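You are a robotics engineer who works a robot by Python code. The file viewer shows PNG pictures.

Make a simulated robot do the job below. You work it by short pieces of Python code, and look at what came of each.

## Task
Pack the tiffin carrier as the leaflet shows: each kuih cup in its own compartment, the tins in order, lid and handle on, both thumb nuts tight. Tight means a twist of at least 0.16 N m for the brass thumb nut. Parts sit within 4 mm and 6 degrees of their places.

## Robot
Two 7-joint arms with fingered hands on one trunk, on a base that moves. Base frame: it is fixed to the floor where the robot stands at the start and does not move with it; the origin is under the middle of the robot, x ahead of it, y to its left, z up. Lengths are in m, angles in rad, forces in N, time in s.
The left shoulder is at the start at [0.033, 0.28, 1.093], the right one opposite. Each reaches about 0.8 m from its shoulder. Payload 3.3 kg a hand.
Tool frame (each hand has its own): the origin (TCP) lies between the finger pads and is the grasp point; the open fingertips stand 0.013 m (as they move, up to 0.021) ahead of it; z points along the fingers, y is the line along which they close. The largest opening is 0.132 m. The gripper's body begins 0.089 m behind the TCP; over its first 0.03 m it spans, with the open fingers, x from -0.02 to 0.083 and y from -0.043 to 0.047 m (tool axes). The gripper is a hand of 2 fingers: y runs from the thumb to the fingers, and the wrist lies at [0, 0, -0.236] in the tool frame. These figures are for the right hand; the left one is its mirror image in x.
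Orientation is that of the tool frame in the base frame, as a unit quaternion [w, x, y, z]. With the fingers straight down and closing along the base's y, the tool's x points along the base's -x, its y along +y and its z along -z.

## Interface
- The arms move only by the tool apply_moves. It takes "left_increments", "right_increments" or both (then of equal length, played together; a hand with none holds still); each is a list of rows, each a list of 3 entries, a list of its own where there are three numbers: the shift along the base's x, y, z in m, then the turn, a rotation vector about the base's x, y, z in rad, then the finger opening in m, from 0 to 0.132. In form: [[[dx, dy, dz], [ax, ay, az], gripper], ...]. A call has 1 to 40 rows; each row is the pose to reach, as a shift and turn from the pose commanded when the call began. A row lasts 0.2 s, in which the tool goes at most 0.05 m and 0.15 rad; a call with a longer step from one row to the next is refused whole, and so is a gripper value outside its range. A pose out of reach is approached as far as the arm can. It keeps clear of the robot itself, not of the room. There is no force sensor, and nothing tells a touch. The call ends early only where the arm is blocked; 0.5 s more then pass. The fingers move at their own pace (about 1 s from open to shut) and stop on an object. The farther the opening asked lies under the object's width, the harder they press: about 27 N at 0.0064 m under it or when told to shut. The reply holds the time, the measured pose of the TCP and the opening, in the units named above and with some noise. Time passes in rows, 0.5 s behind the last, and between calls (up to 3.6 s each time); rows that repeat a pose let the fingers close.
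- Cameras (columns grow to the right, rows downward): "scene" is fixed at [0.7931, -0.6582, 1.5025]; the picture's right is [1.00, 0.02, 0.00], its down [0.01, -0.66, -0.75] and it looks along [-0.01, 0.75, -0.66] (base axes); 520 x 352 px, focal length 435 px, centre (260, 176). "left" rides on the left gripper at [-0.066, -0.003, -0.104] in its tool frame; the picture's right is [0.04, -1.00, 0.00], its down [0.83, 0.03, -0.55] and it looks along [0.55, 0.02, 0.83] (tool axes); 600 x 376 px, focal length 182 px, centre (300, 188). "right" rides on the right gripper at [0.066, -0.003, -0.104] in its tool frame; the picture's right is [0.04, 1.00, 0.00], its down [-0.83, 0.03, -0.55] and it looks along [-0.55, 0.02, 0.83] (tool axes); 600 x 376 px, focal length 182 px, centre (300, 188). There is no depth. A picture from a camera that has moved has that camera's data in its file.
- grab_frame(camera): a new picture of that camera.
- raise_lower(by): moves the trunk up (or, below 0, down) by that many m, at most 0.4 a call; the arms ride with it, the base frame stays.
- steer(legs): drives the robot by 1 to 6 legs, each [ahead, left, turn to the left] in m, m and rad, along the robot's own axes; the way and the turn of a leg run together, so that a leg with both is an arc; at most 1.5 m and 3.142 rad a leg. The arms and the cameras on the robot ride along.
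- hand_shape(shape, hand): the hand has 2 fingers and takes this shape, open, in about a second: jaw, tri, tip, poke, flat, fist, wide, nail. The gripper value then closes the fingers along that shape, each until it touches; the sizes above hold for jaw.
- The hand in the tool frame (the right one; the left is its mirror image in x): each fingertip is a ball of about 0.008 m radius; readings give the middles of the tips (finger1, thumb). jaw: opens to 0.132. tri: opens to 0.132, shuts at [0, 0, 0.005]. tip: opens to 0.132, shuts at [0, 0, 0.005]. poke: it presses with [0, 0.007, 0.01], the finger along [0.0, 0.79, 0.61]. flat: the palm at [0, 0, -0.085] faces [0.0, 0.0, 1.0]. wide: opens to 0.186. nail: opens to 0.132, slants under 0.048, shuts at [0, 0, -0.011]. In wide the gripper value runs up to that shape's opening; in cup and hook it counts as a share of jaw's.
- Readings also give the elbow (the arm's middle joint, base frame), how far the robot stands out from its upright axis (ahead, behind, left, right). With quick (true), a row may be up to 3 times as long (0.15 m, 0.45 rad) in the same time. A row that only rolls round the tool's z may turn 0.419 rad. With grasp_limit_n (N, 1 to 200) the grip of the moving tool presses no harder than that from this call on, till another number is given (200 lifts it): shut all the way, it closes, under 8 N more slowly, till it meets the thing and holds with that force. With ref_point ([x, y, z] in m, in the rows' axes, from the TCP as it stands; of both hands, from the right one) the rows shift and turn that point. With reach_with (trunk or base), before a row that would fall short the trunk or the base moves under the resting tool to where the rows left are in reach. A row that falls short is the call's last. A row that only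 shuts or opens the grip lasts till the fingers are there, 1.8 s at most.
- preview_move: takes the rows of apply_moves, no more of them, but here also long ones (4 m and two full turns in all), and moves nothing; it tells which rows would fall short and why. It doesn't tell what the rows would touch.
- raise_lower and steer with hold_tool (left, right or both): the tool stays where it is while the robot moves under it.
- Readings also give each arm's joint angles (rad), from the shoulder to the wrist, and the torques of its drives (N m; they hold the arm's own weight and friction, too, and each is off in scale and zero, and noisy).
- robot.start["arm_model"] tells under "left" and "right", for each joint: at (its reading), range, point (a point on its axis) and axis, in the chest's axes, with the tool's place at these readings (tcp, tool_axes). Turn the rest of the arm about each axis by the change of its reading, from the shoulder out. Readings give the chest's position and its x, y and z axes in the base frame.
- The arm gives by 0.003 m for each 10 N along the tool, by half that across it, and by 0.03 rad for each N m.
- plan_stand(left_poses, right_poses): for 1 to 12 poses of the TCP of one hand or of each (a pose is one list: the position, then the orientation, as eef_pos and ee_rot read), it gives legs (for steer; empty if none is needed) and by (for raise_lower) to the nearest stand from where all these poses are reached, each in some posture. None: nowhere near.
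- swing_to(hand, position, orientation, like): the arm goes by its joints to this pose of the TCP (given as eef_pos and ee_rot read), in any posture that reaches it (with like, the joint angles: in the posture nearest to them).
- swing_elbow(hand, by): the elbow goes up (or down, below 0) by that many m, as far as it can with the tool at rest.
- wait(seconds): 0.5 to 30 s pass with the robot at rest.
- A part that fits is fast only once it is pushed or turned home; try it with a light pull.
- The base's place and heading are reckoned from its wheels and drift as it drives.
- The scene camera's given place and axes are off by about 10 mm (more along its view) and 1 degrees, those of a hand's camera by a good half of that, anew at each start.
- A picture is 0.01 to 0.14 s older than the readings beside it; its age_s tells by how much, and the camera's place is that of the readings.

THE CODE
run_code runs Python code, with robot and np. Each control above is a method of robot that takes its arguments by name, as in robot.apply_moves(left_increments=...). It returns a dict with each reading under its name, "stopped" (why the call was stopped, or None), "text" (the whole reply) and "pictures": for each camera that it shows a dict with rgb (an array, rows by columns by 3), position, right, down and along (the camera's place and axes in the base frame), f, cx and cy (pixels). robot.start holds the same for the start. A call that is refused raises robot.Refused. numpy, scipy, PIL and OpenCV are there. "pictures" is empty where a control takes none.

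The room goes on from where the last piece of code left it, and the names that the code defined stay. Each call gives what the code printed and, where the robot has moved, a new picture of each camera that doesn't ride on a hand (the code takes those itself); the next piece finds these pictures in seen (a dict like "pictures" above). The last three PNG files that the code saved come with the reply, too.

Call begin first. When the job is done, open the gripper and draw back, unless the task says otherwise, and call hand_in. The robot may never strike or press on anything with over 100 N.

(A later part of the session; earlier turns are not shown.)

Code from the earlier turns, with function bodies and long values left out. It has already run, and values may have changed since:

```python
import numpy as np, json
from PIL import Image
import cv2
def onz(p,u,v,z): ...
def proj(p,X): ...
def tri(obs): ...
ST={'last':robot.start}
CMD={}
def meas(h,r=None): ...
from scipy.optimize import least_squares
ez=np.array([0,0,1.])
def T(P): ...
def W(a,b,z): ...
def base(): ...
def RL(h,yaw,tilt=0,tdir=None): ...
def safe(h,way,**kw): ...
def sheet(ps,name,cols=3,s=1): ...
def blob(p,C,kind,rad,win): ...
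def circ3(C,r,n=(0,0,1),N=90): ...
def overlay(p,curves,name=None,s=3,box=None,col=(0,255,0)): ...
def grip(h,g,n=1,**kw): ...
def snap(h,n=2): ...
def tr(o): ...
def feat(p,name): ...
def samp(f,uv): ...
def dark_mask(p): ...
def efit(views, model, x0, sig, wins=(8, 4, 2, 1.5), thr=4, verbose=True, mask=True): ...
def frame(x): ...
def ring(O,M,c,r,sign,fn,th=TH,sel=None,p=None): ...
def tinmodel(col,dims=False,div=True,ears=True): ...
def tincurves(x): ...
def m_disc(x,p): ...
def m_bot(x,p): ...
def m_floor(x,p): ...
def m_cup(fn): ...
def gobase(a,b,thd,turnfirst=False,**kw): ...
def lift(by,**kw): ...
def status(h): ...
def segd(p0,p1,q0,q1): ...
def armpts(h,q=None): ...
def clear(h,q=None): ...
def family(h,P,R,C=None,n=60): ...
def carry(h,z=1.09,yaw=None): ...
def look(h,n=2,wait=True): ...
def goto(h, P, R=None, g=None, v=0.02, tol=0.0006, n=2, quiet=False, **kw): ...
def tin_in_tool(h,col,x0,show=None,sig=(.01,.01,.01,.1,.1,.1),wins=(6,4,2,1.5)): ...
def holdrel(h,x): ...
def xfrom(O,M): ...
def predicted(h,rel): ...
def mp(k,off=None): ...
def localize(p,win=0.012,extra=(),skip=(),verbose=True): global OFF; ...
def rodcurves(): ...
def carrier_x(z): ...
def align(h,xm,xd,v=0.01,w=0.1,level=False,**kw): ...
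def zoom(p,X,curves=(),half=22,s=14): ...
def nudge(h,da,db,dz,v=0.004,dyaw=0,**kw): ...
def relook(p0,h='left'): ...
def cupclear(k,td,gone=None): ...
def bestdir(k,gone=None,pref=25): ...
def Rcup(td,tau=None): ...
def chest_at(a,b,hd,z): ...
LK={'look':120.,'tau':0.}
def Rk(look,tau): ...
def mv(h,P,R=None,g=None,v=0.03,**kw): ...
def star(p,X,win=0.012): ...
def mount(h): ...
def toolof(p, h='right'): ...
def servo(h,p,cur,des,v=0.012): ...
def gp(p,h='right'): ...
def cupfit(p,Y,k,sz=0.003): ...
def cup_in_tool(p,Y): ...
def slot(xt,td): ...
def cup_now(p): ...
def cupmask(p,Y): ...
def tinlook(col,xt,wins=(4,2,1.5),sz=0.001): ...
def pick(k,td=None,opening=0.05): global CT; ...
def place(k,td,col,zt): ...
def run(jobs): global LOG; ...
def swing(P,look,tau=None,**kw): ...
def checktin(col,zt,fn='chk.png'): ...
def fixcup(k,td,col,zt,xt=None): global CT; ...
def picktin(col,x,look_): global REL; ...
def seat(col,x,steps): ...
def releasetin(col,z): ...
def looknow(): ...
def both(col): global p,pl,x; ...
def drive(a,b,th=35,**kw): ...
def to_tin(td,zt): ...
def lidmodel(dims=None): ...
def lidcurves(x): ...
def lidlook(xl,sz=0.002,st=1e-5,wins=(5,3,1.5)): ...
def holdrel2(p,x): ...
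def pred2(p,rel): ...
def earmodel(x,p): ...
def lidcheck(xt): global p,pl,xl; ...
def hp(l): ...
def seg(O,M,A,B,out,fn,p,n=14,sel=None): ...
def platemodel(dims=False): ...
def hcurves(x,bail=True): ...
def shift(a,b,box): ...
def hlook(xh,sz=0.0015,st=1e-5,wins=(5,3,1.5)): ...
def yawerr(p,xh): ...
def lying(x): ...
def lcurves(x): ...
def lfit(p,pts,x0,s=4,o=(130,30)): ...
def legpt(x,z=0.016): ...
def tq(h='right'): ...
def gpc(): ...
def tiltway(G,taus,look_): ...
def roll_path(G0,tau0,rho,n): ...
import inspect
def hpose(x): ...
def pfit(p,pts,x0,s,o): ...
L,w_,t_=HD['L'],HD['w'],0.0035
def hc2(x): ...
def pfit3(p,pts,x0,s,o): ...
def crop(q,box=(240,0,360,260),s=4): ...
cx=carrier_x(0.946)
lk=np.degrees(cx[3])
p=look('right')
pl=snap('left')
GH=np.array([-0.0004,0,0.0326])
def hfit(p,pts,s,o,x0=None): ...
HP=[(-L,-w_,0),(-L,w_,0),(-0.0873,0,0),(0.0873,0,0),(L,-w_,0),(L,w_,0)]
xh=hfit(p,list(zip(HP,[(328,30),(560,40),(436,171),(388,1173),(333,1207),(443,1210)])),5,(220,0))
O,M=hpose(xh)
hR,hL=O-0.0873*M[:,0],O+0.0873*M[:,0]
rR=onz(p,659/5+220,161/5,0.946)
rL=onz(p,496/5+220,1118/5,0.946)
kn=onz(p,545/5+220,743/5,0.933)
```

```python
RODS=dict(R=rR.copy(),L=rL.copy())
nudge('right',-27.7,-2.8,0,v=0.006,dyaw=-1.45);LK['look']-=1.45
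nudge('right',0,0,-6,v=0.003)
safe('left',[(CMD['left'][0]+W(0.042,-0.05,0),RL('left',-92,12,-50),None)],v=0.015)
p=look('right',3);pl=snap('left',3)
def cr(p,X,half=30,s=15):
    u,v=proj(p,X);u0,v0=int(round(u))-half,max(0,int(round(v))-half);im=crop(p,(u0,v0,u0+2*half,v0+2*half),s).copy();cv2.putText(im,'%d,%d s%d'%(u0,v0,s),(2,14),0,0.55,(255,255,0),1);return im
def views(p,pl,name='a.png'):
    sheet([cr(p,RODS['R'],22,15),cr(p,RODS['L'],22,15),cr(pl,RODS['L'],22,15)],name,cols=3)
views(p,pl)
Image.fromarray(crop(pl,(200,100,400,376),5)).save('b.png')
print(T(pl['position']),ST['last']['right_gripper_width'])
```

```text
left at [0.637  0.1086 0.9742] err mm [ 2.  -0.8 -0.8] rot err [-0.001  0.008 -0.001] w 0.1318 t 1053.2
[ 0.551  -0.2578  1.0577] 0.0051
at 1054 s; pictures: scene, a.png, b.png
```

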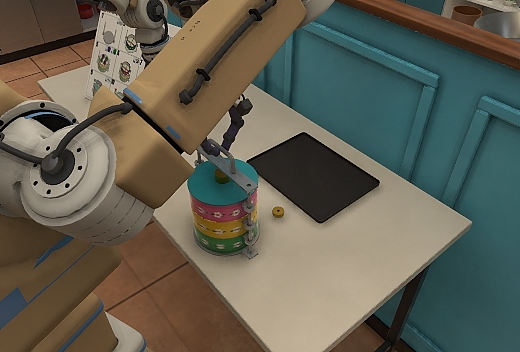

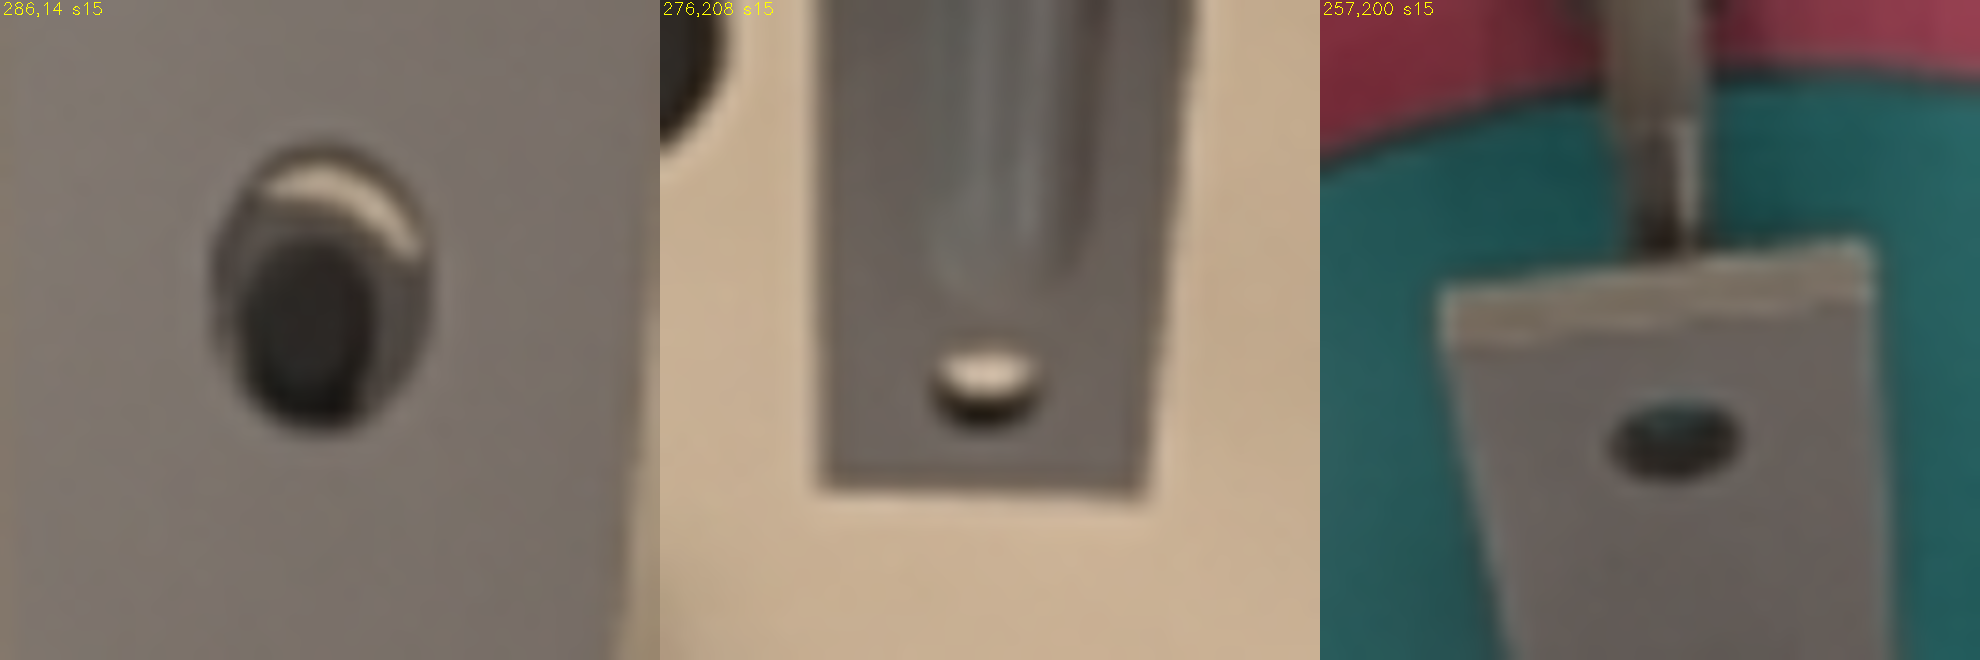

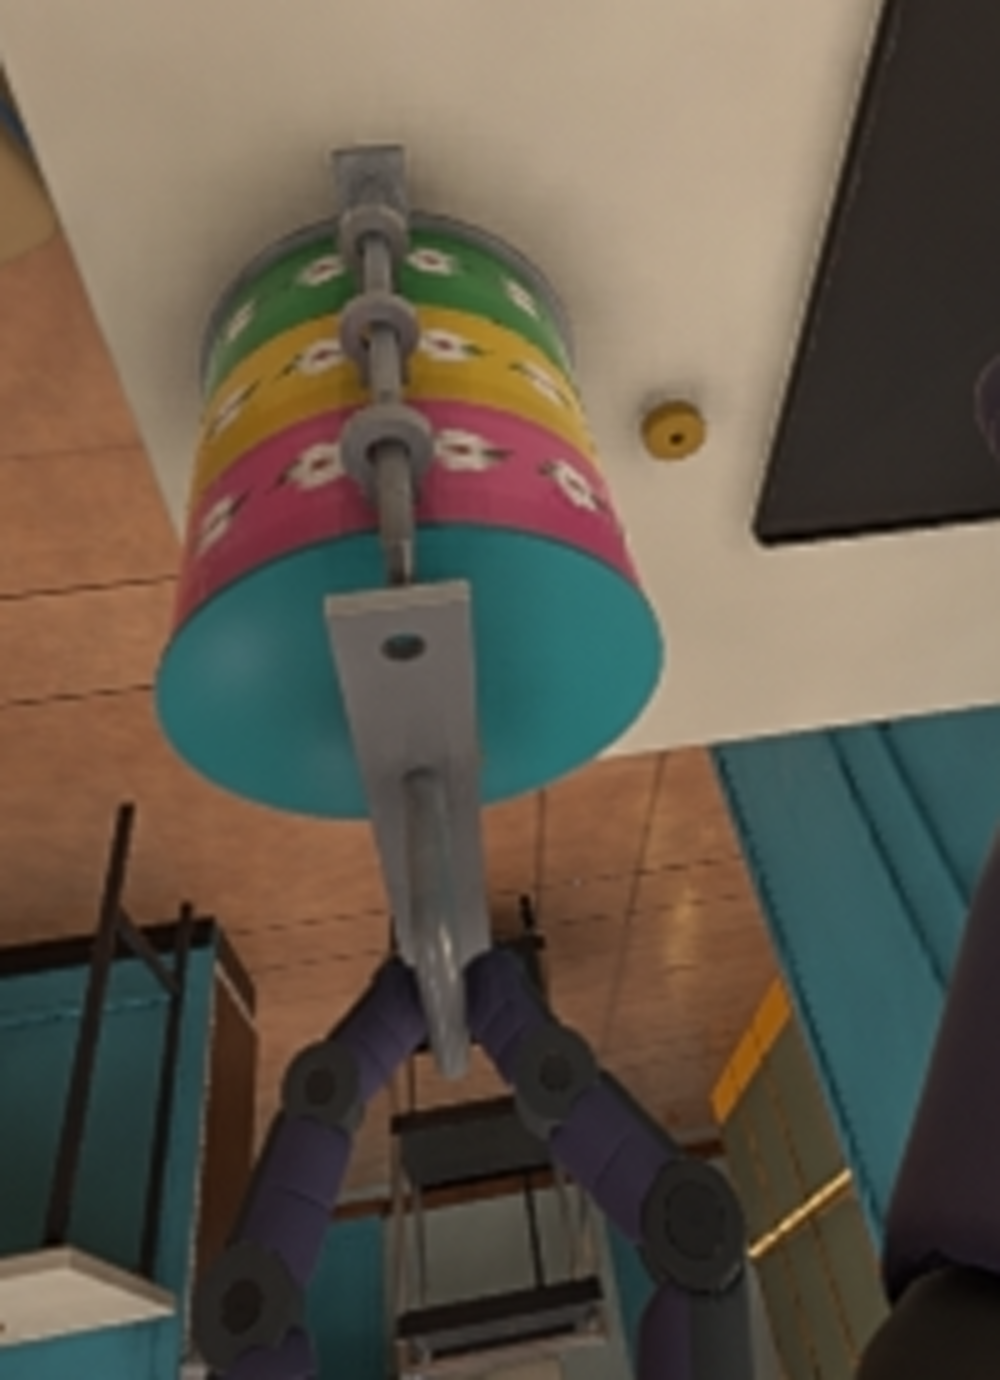

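```python
zh=0.9668-0.006
a=onz(p,286+322/15,14+288/15,zh);b=onz(p,286+308/15,14+332/15,0.946)
print('near: rod - hole mm',np.round((T(b)-T(a))*1000,2))
print('left px per mm along a',proj(pl,RODS['L']+W(0.001,0,0))-proj(pl,RODS['L']))
print('pred near rod',(proj(p,RODS['R'])-[286,14])*15, 'pred left rod', (proj(pl,RODS['L'])-[257,200])*15)
```

```text
near: rod - hole mm [  0.13  -0.23 -14.8 ]
left px per mm along a [ 1.0262 -0.1582]
pred near rod [330.3638 323.249 ] pred left rod [332.3507 325.2619]
at 1054 s; pictures: none, as the robot has not moved
```

```python
nudge('right',0.3,-0.1,-6,v=0.0015)
p=look('right',3);pl=snap('left',3);views(p,pl);print(tq(),ST['last']['right_gripper_width'],T(meas('right')[0]))
```

```text
[13.21  0.14  4.36 -2.08  0.01  0.03  0.02] 0.0051 [ 0.5341 -0.4881  0.9874]
at 1055 s; pictures: scene, a.png
```

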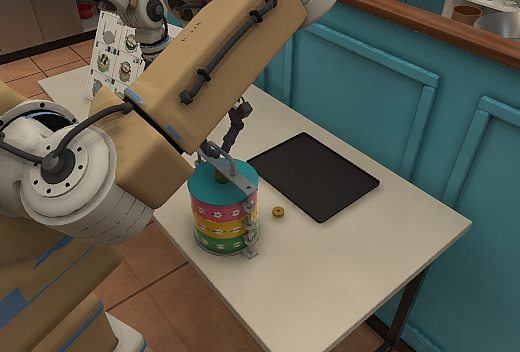

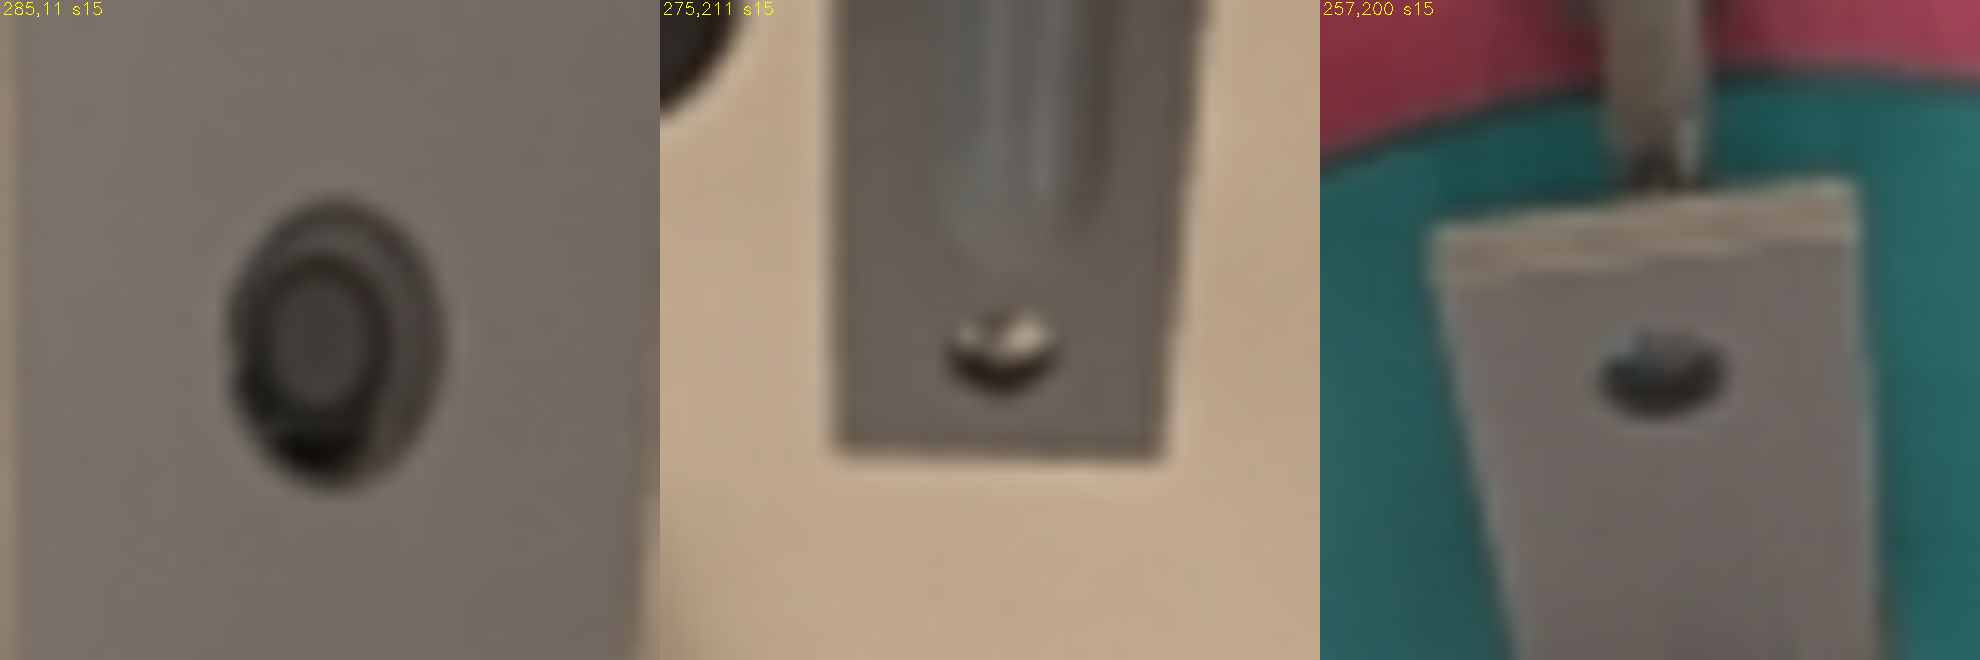

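```python
zh=0.9668-0.012
a=onz(p,285+334/15,11+345/15,zh);b=onz(p,285+319/15,11+335/15,0.946)
print('near: rod - hole mm',np.round((T(b)-T(a))*1000,2))
nudge('right',0.6,-0.6,0,v=0.0005)
nudge('right',0,0,-3,v=0.001)
p=look('right',3);pl=snap('left',3);views(p,pl);print(tq(),ST['last']['right_gripper_width'],T(meas('right')[0]))
```

```text
near: rod - hole mm [ 0.34 -1.28 -8.8 ]
[13.08  0.4   4.4  -1.94  0.02  0.01  0.03] 0.0051 [ 0.5365 -0.4878  0.9841]
at 1057 s; pictures: scene, a.png
```

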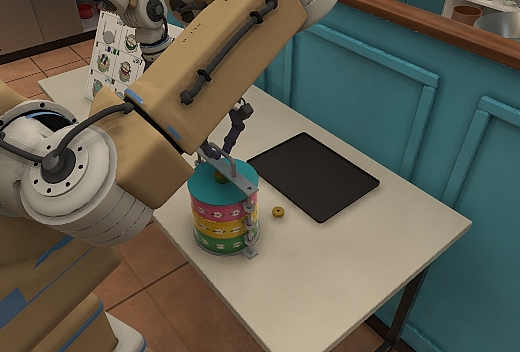

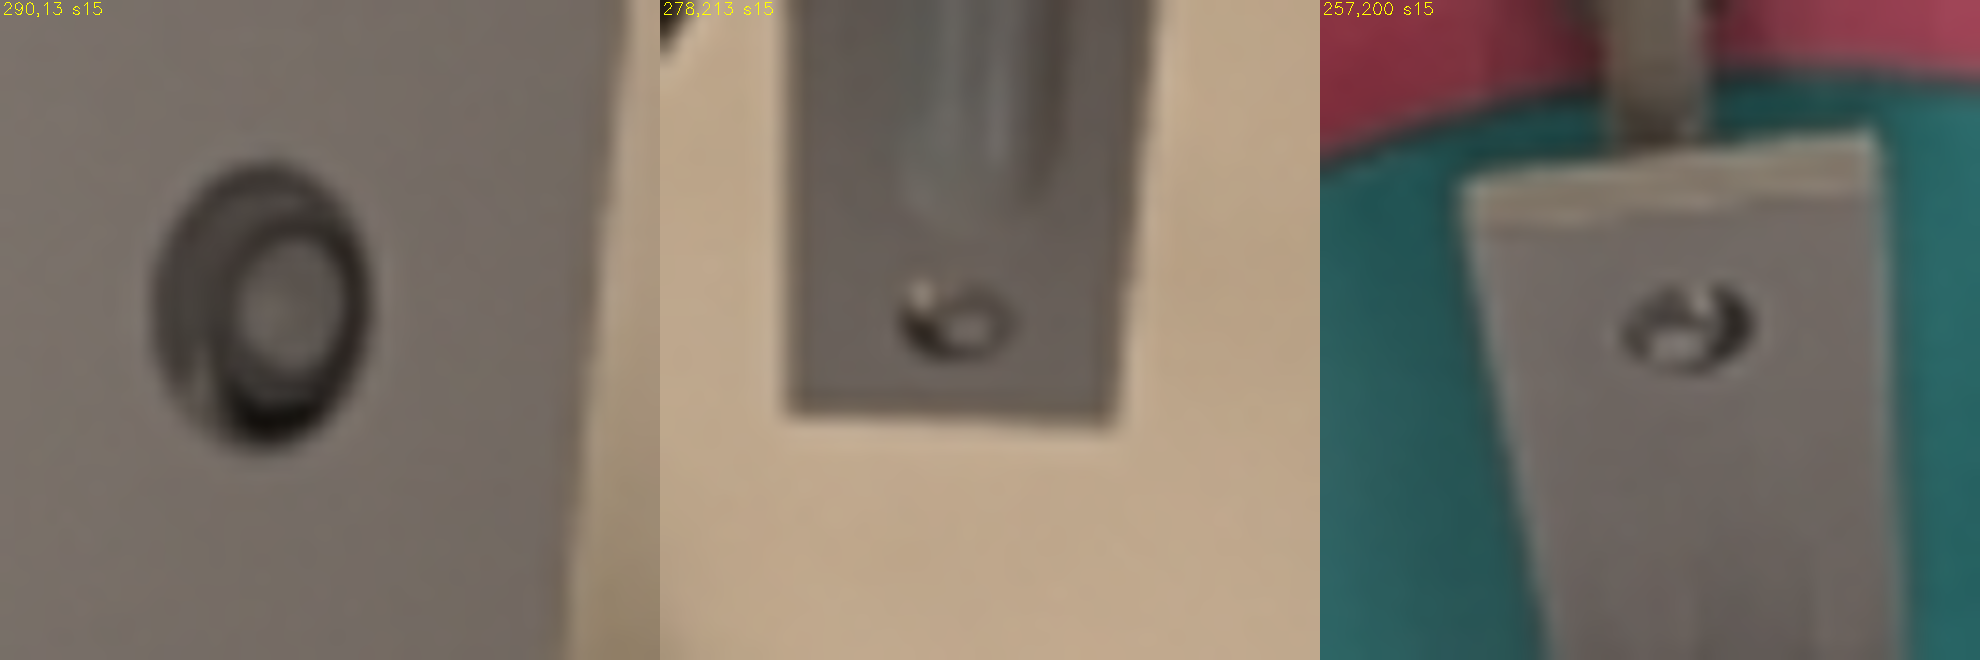

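```python
nudge('right',-0.7,0,-4,v=0.001)
p=look('right',3);pl=snap('left',3);views(p,pl);print(tq(),ST['last']['right_gripper_width'],T(meas('right')[0]))
```

```text
[13.2  -0.04  4.56 -2.    0.02  0.04  0.01] 0.0051 [ 0.5343 -0.488   0.9822]
at 1059 s; pictures: scene, a.png
```

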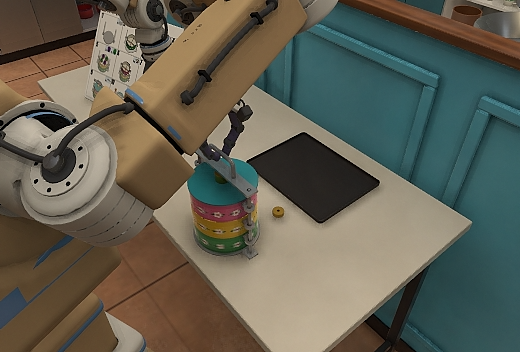

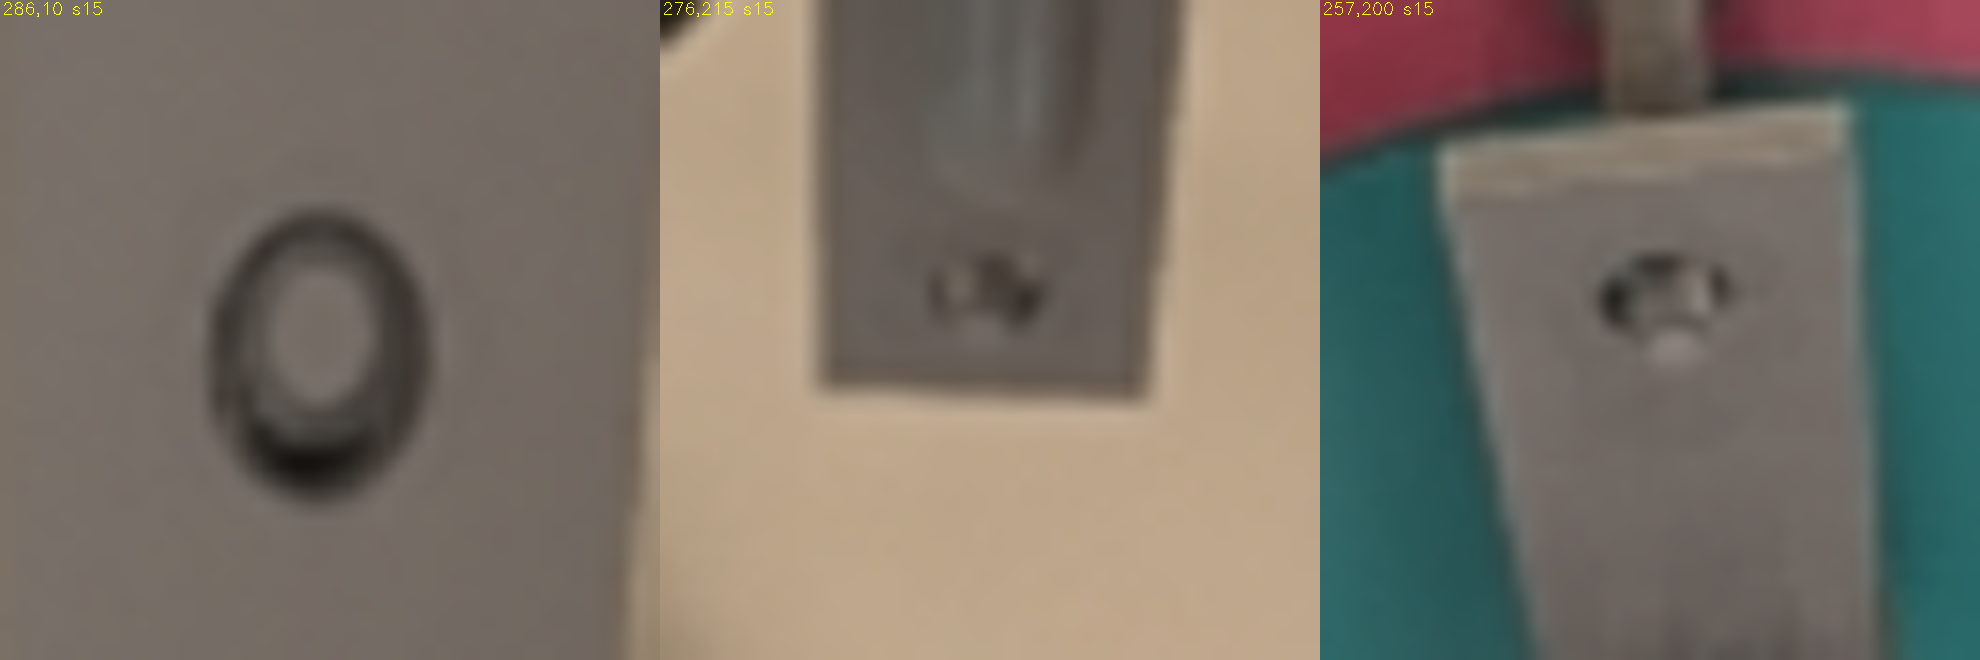

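```python
nudge('right',0,0,-5,v=0.001)
p=look('right',3);pl=snap('left',3);views(p,pl,'a.png');print(tq(),ST['last']['right_gripper_width'],T(meas('right')[0]))
nudge('right',0,0,-3.5,v=0.001)
p=look('right',3);pl=snap('left',3);views(p,pl,'b.png');print(tq(),ST['last']['right_gripper_width'],T(meas('right')[0]))
Image.fromarray(crop(pl,(200,100,400,376),5)).save('c.png')
```

```text
[13.24  0.69  4.5  -2.01  0.01  0.01  0.  ] 0.0051 [ 0.5353 -0.4869  0.9767]
[12.17  0.13  3.83 -1.77 -0.09  0.02  0.  ] 0.0048 [ 0.5349 -0.488   0.974 ]
at 1063 s; pictures: scene, a.png, b.png, c.png
```

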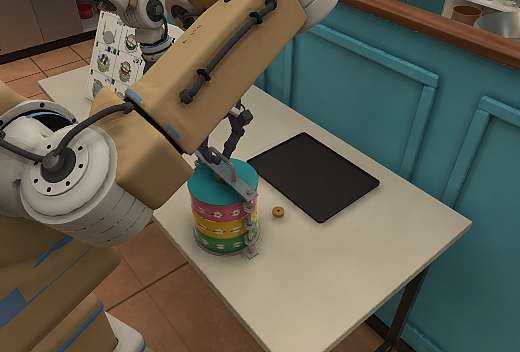

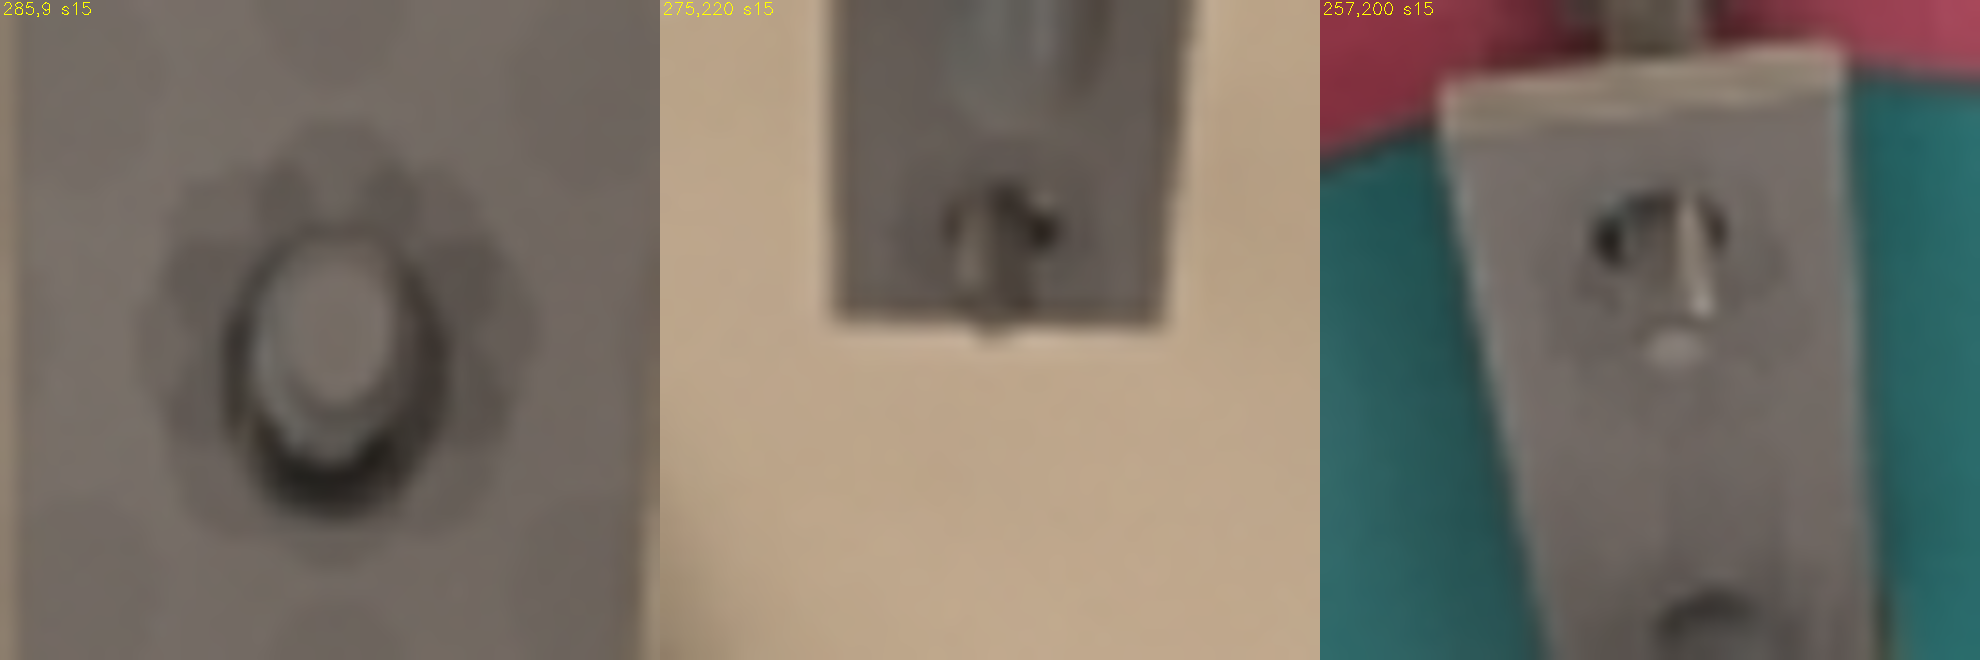

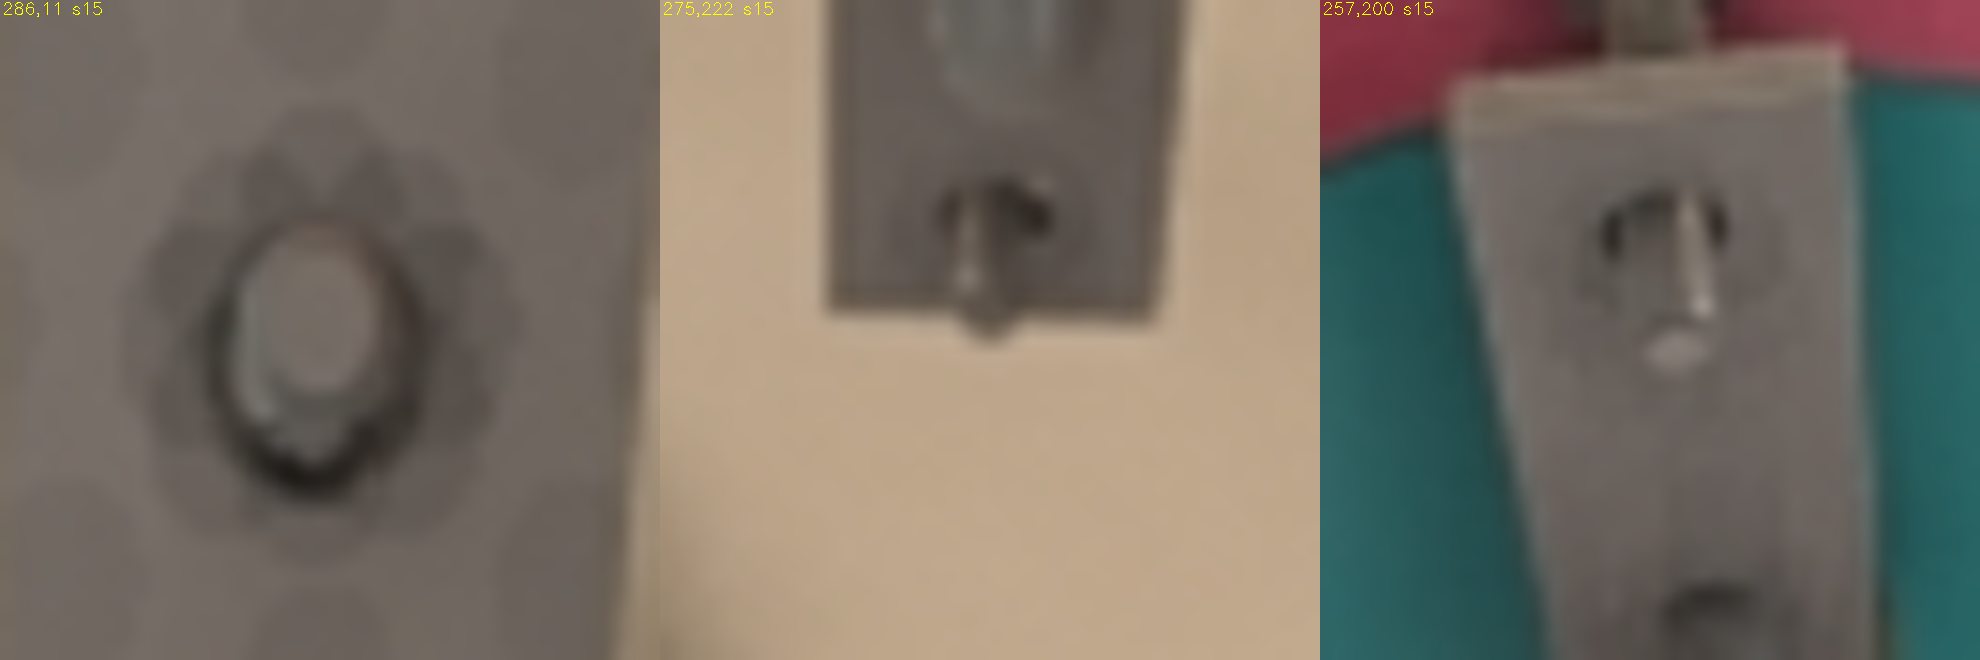

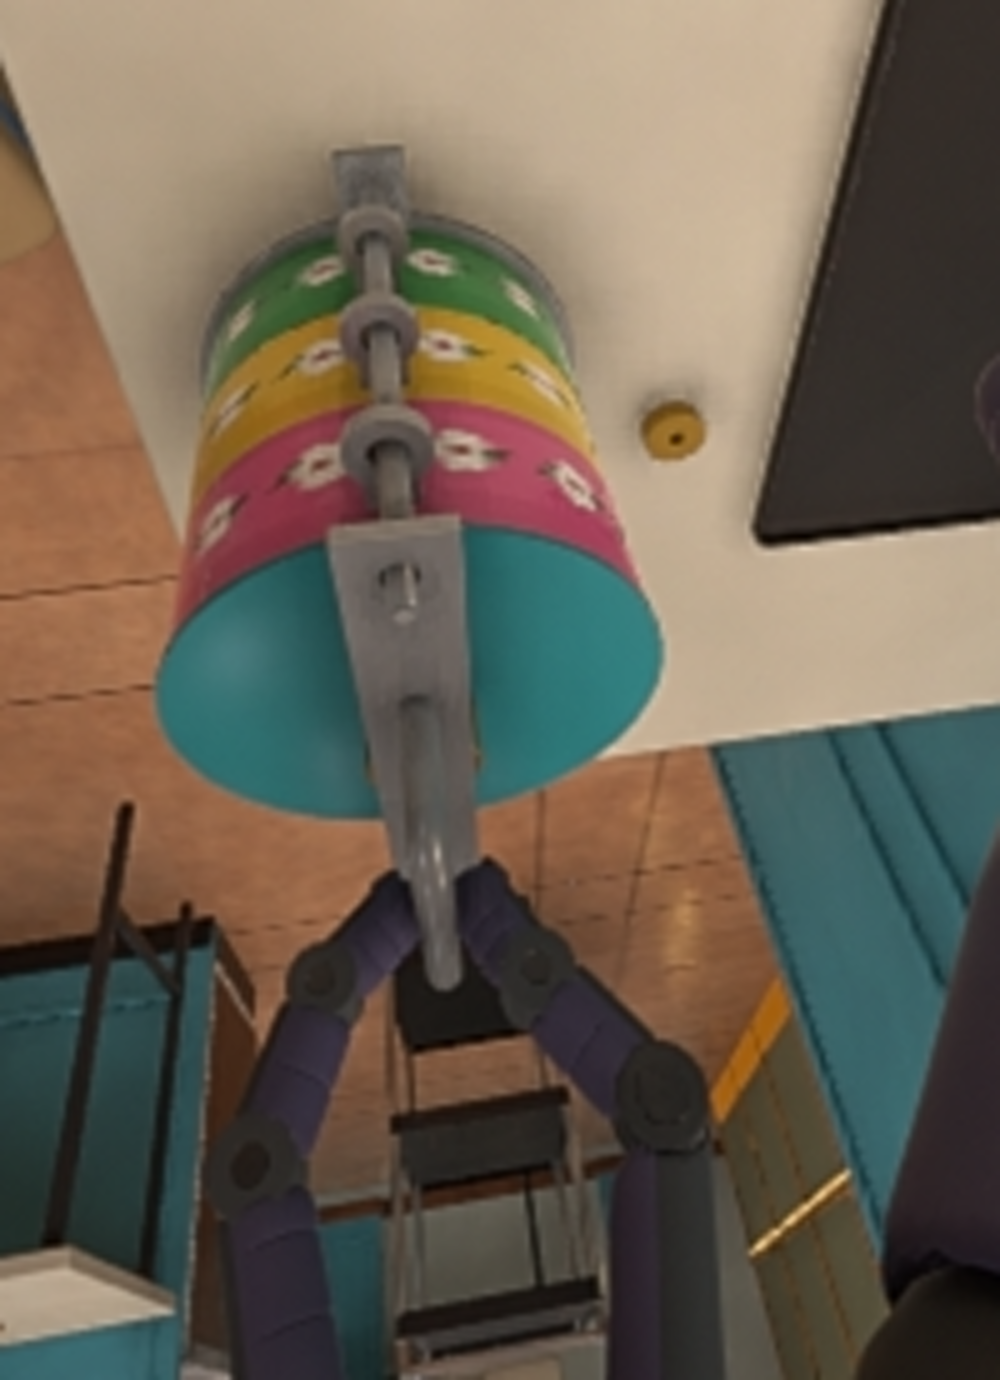

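```python
grip('right',0.035,n=2)
p0=look('right',3);pl0=snap('left',3)
nudge('right',0,0,50,v=0.01)
p=look('right',3);pl=snap('left',3)
views(p0,pl0,'a.png')
Image.fromarray(np.hstack([crop(p,(180,0,400,260),4),crop(pl,(170,100,390,360),4)])).save('b.png')
PH=[p0,p,pl]
```

```text
right at [ 0.7235 -0.0211  0.9725] err mm [-0.5 -0.4  0. ] rot err [0.002 0.004 0.002] w 0.0353 t 1064.0
at 1066 s; pictures: scene, a.png, b.png
```

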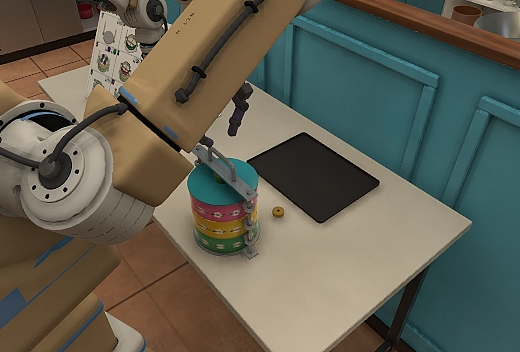

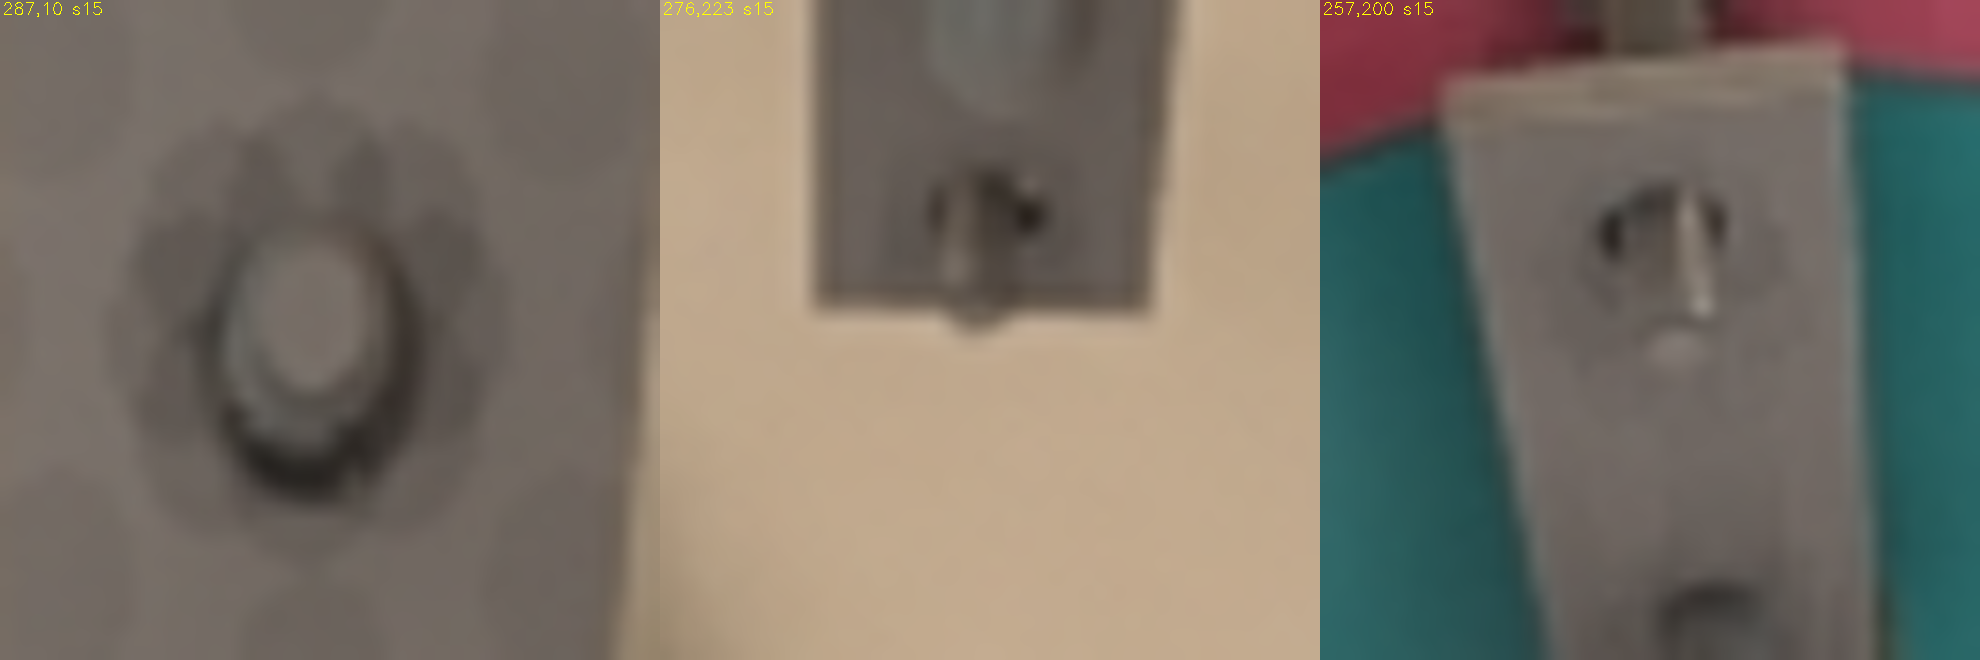

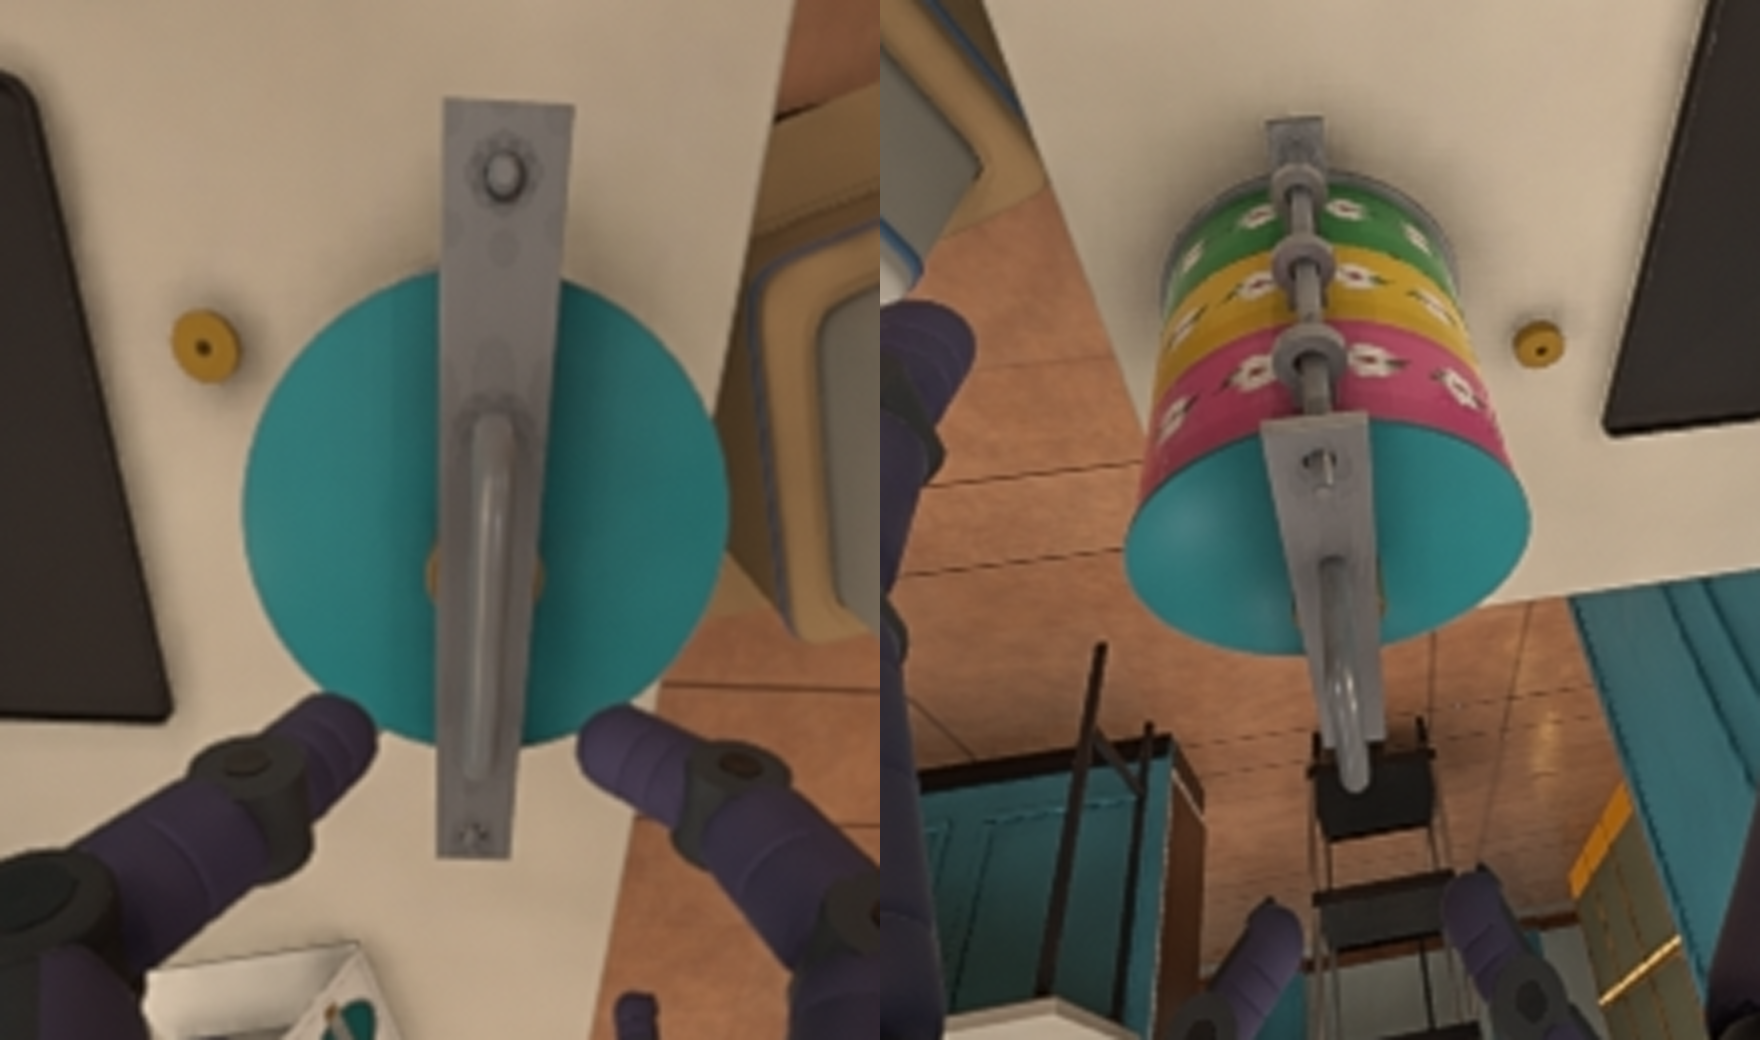

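```python
Pt,Rt=toolof(p0)
ys=np.arange(-0.09,0.09,0.0002);zs=np.arange(-0.10,0.05,0.0002)
Y,Z=np.meshgrid(ys,zs);X=Pt+Rt.apply(np.stack([0*Y-0.005,Y,Z],-1).reshape(-1,3))
uv=proj(pl0,X).reshape(Y.shape+(2,)).astype(np.float32)-0.5
im=cv2.remap(np.asarray(pl0['rgb']).astype(np.uint8),uv[...,0],uv[...,1],cv2.INTER_CUBIC)
for y in np.arange(-0.08,0.081,0.02): i=int(round((y+0.09)/0.0002));cv2.line(im,(i,0),(i,749),(0,255,0),1);cv2.putText(im,'%.0f'%(y*1000),(i+2,12),0,0.45,(255,255,0),1)
for z in np.arange(-0.08,0.041,0.02): i=int(round((z+0.10)/0.0002));cv2.line(im,(0,i),(899,i),(0,255,0),1);cv2.putText(im,'%.0f'%(z*1000),(2,i-2),0,0.45,(255,255,0),1)
Image.fromarray(im).save('a.png')
```

```text
at 1066 s; pictures: a.png
```

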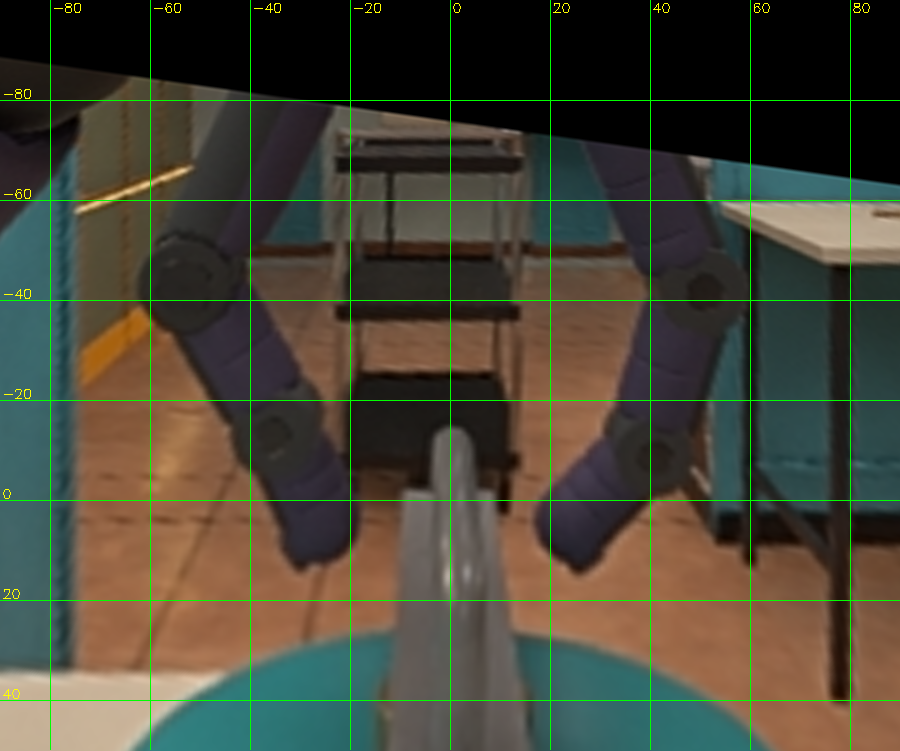

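```python
# measure the plate (top corners) in the last right picture
def pfit4(p,pts,x0,s,o,z=0.9375,sz=0.002):
    def r(y):
        O,M=hpose([y[0],y[1],y[2],y[3],0,0]);return np.r_[np.concatenate([proj(p,O+M@np.array(l))-(np.array(uv)/s+o) for l,uv in pts])/0.3,(y[2]-z)/sz]
    so=least_squares(r,x0[:4],x_scale=[0.003]*3+[0.03]);print('res',np.round(so.fun,1));return np.r_[so.x,0,0]
XP=pfit4(p,[((-L,-w_,0),(443,98)),((-L,w_,0),(575,105)),((L,-w_,0),(436,858)),((L,w_,0),(510,859))],[0.533,-0.487,0.9375,1.515],4,(180,0))
print(XP[:3],np.degrees(XP[3]))
N1=onz(p,204/4+180,347/4,0.7725);print('nut1',T(N1),'rodR',T(onz(p,504/4+180,172/4,0.946)))
r=safe('right',[(np.r_[N1[:2],1.03],None,0.04)],v=0.03)
swing(np.r_[N1[:2],1.03],180,0)
r=safe('right',[(np.r_[N1[:2],0.93]+W(0.01,0,0),None,None)],v=0.02)
p=look('right',3);print(status('right'));pl=snap('left',2)
X,sc=blob(p,N1,'dark',0.003,0.008);print(T(X),sc)
overlay(p,[circ3(X,0.012)],'a.png',s=3)
Image.fromarray(np.asarray(pl['rgb'])).resize((1200,752),Image.LANCZOS).save('b.png')
```

```text
res [ 1.4 -0.1 -1.5 -0.2  0.7 -0.2 -0.6  0.8 -0.3]
[ 0.5321 -0.49    0.9369] 86.77416680688378
nut1 [ 0.6503 -0.5342  0.7725] rodR [ 0.5278 -0.5769  0.946 ]
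right at [0.8396 0.0198 1.0279] err mm [-1.8  0.2 -2.1] rot err [0.002 0.004 0.002] w 0.0403 t 1068.6
right at [0.8465 0.0275 0.9299] err mm [-2.5  1.4 -0.1] rot err [ 0.     0.    -0.002] w 0.0403 t 1073.2
right tcp [ 0.6595 -0.5317  0.9298] elbow [ 0.5083 -0.6764  1.293 ] q [1.892, 0.286, -2.208, 1.22, -1.143, 0.454, -1.885] w 0.0403
None
[ 0.6508 -0.5318  0.7725] 21.000038
at 1074 s; pictures: scene, a.png, b.png
```

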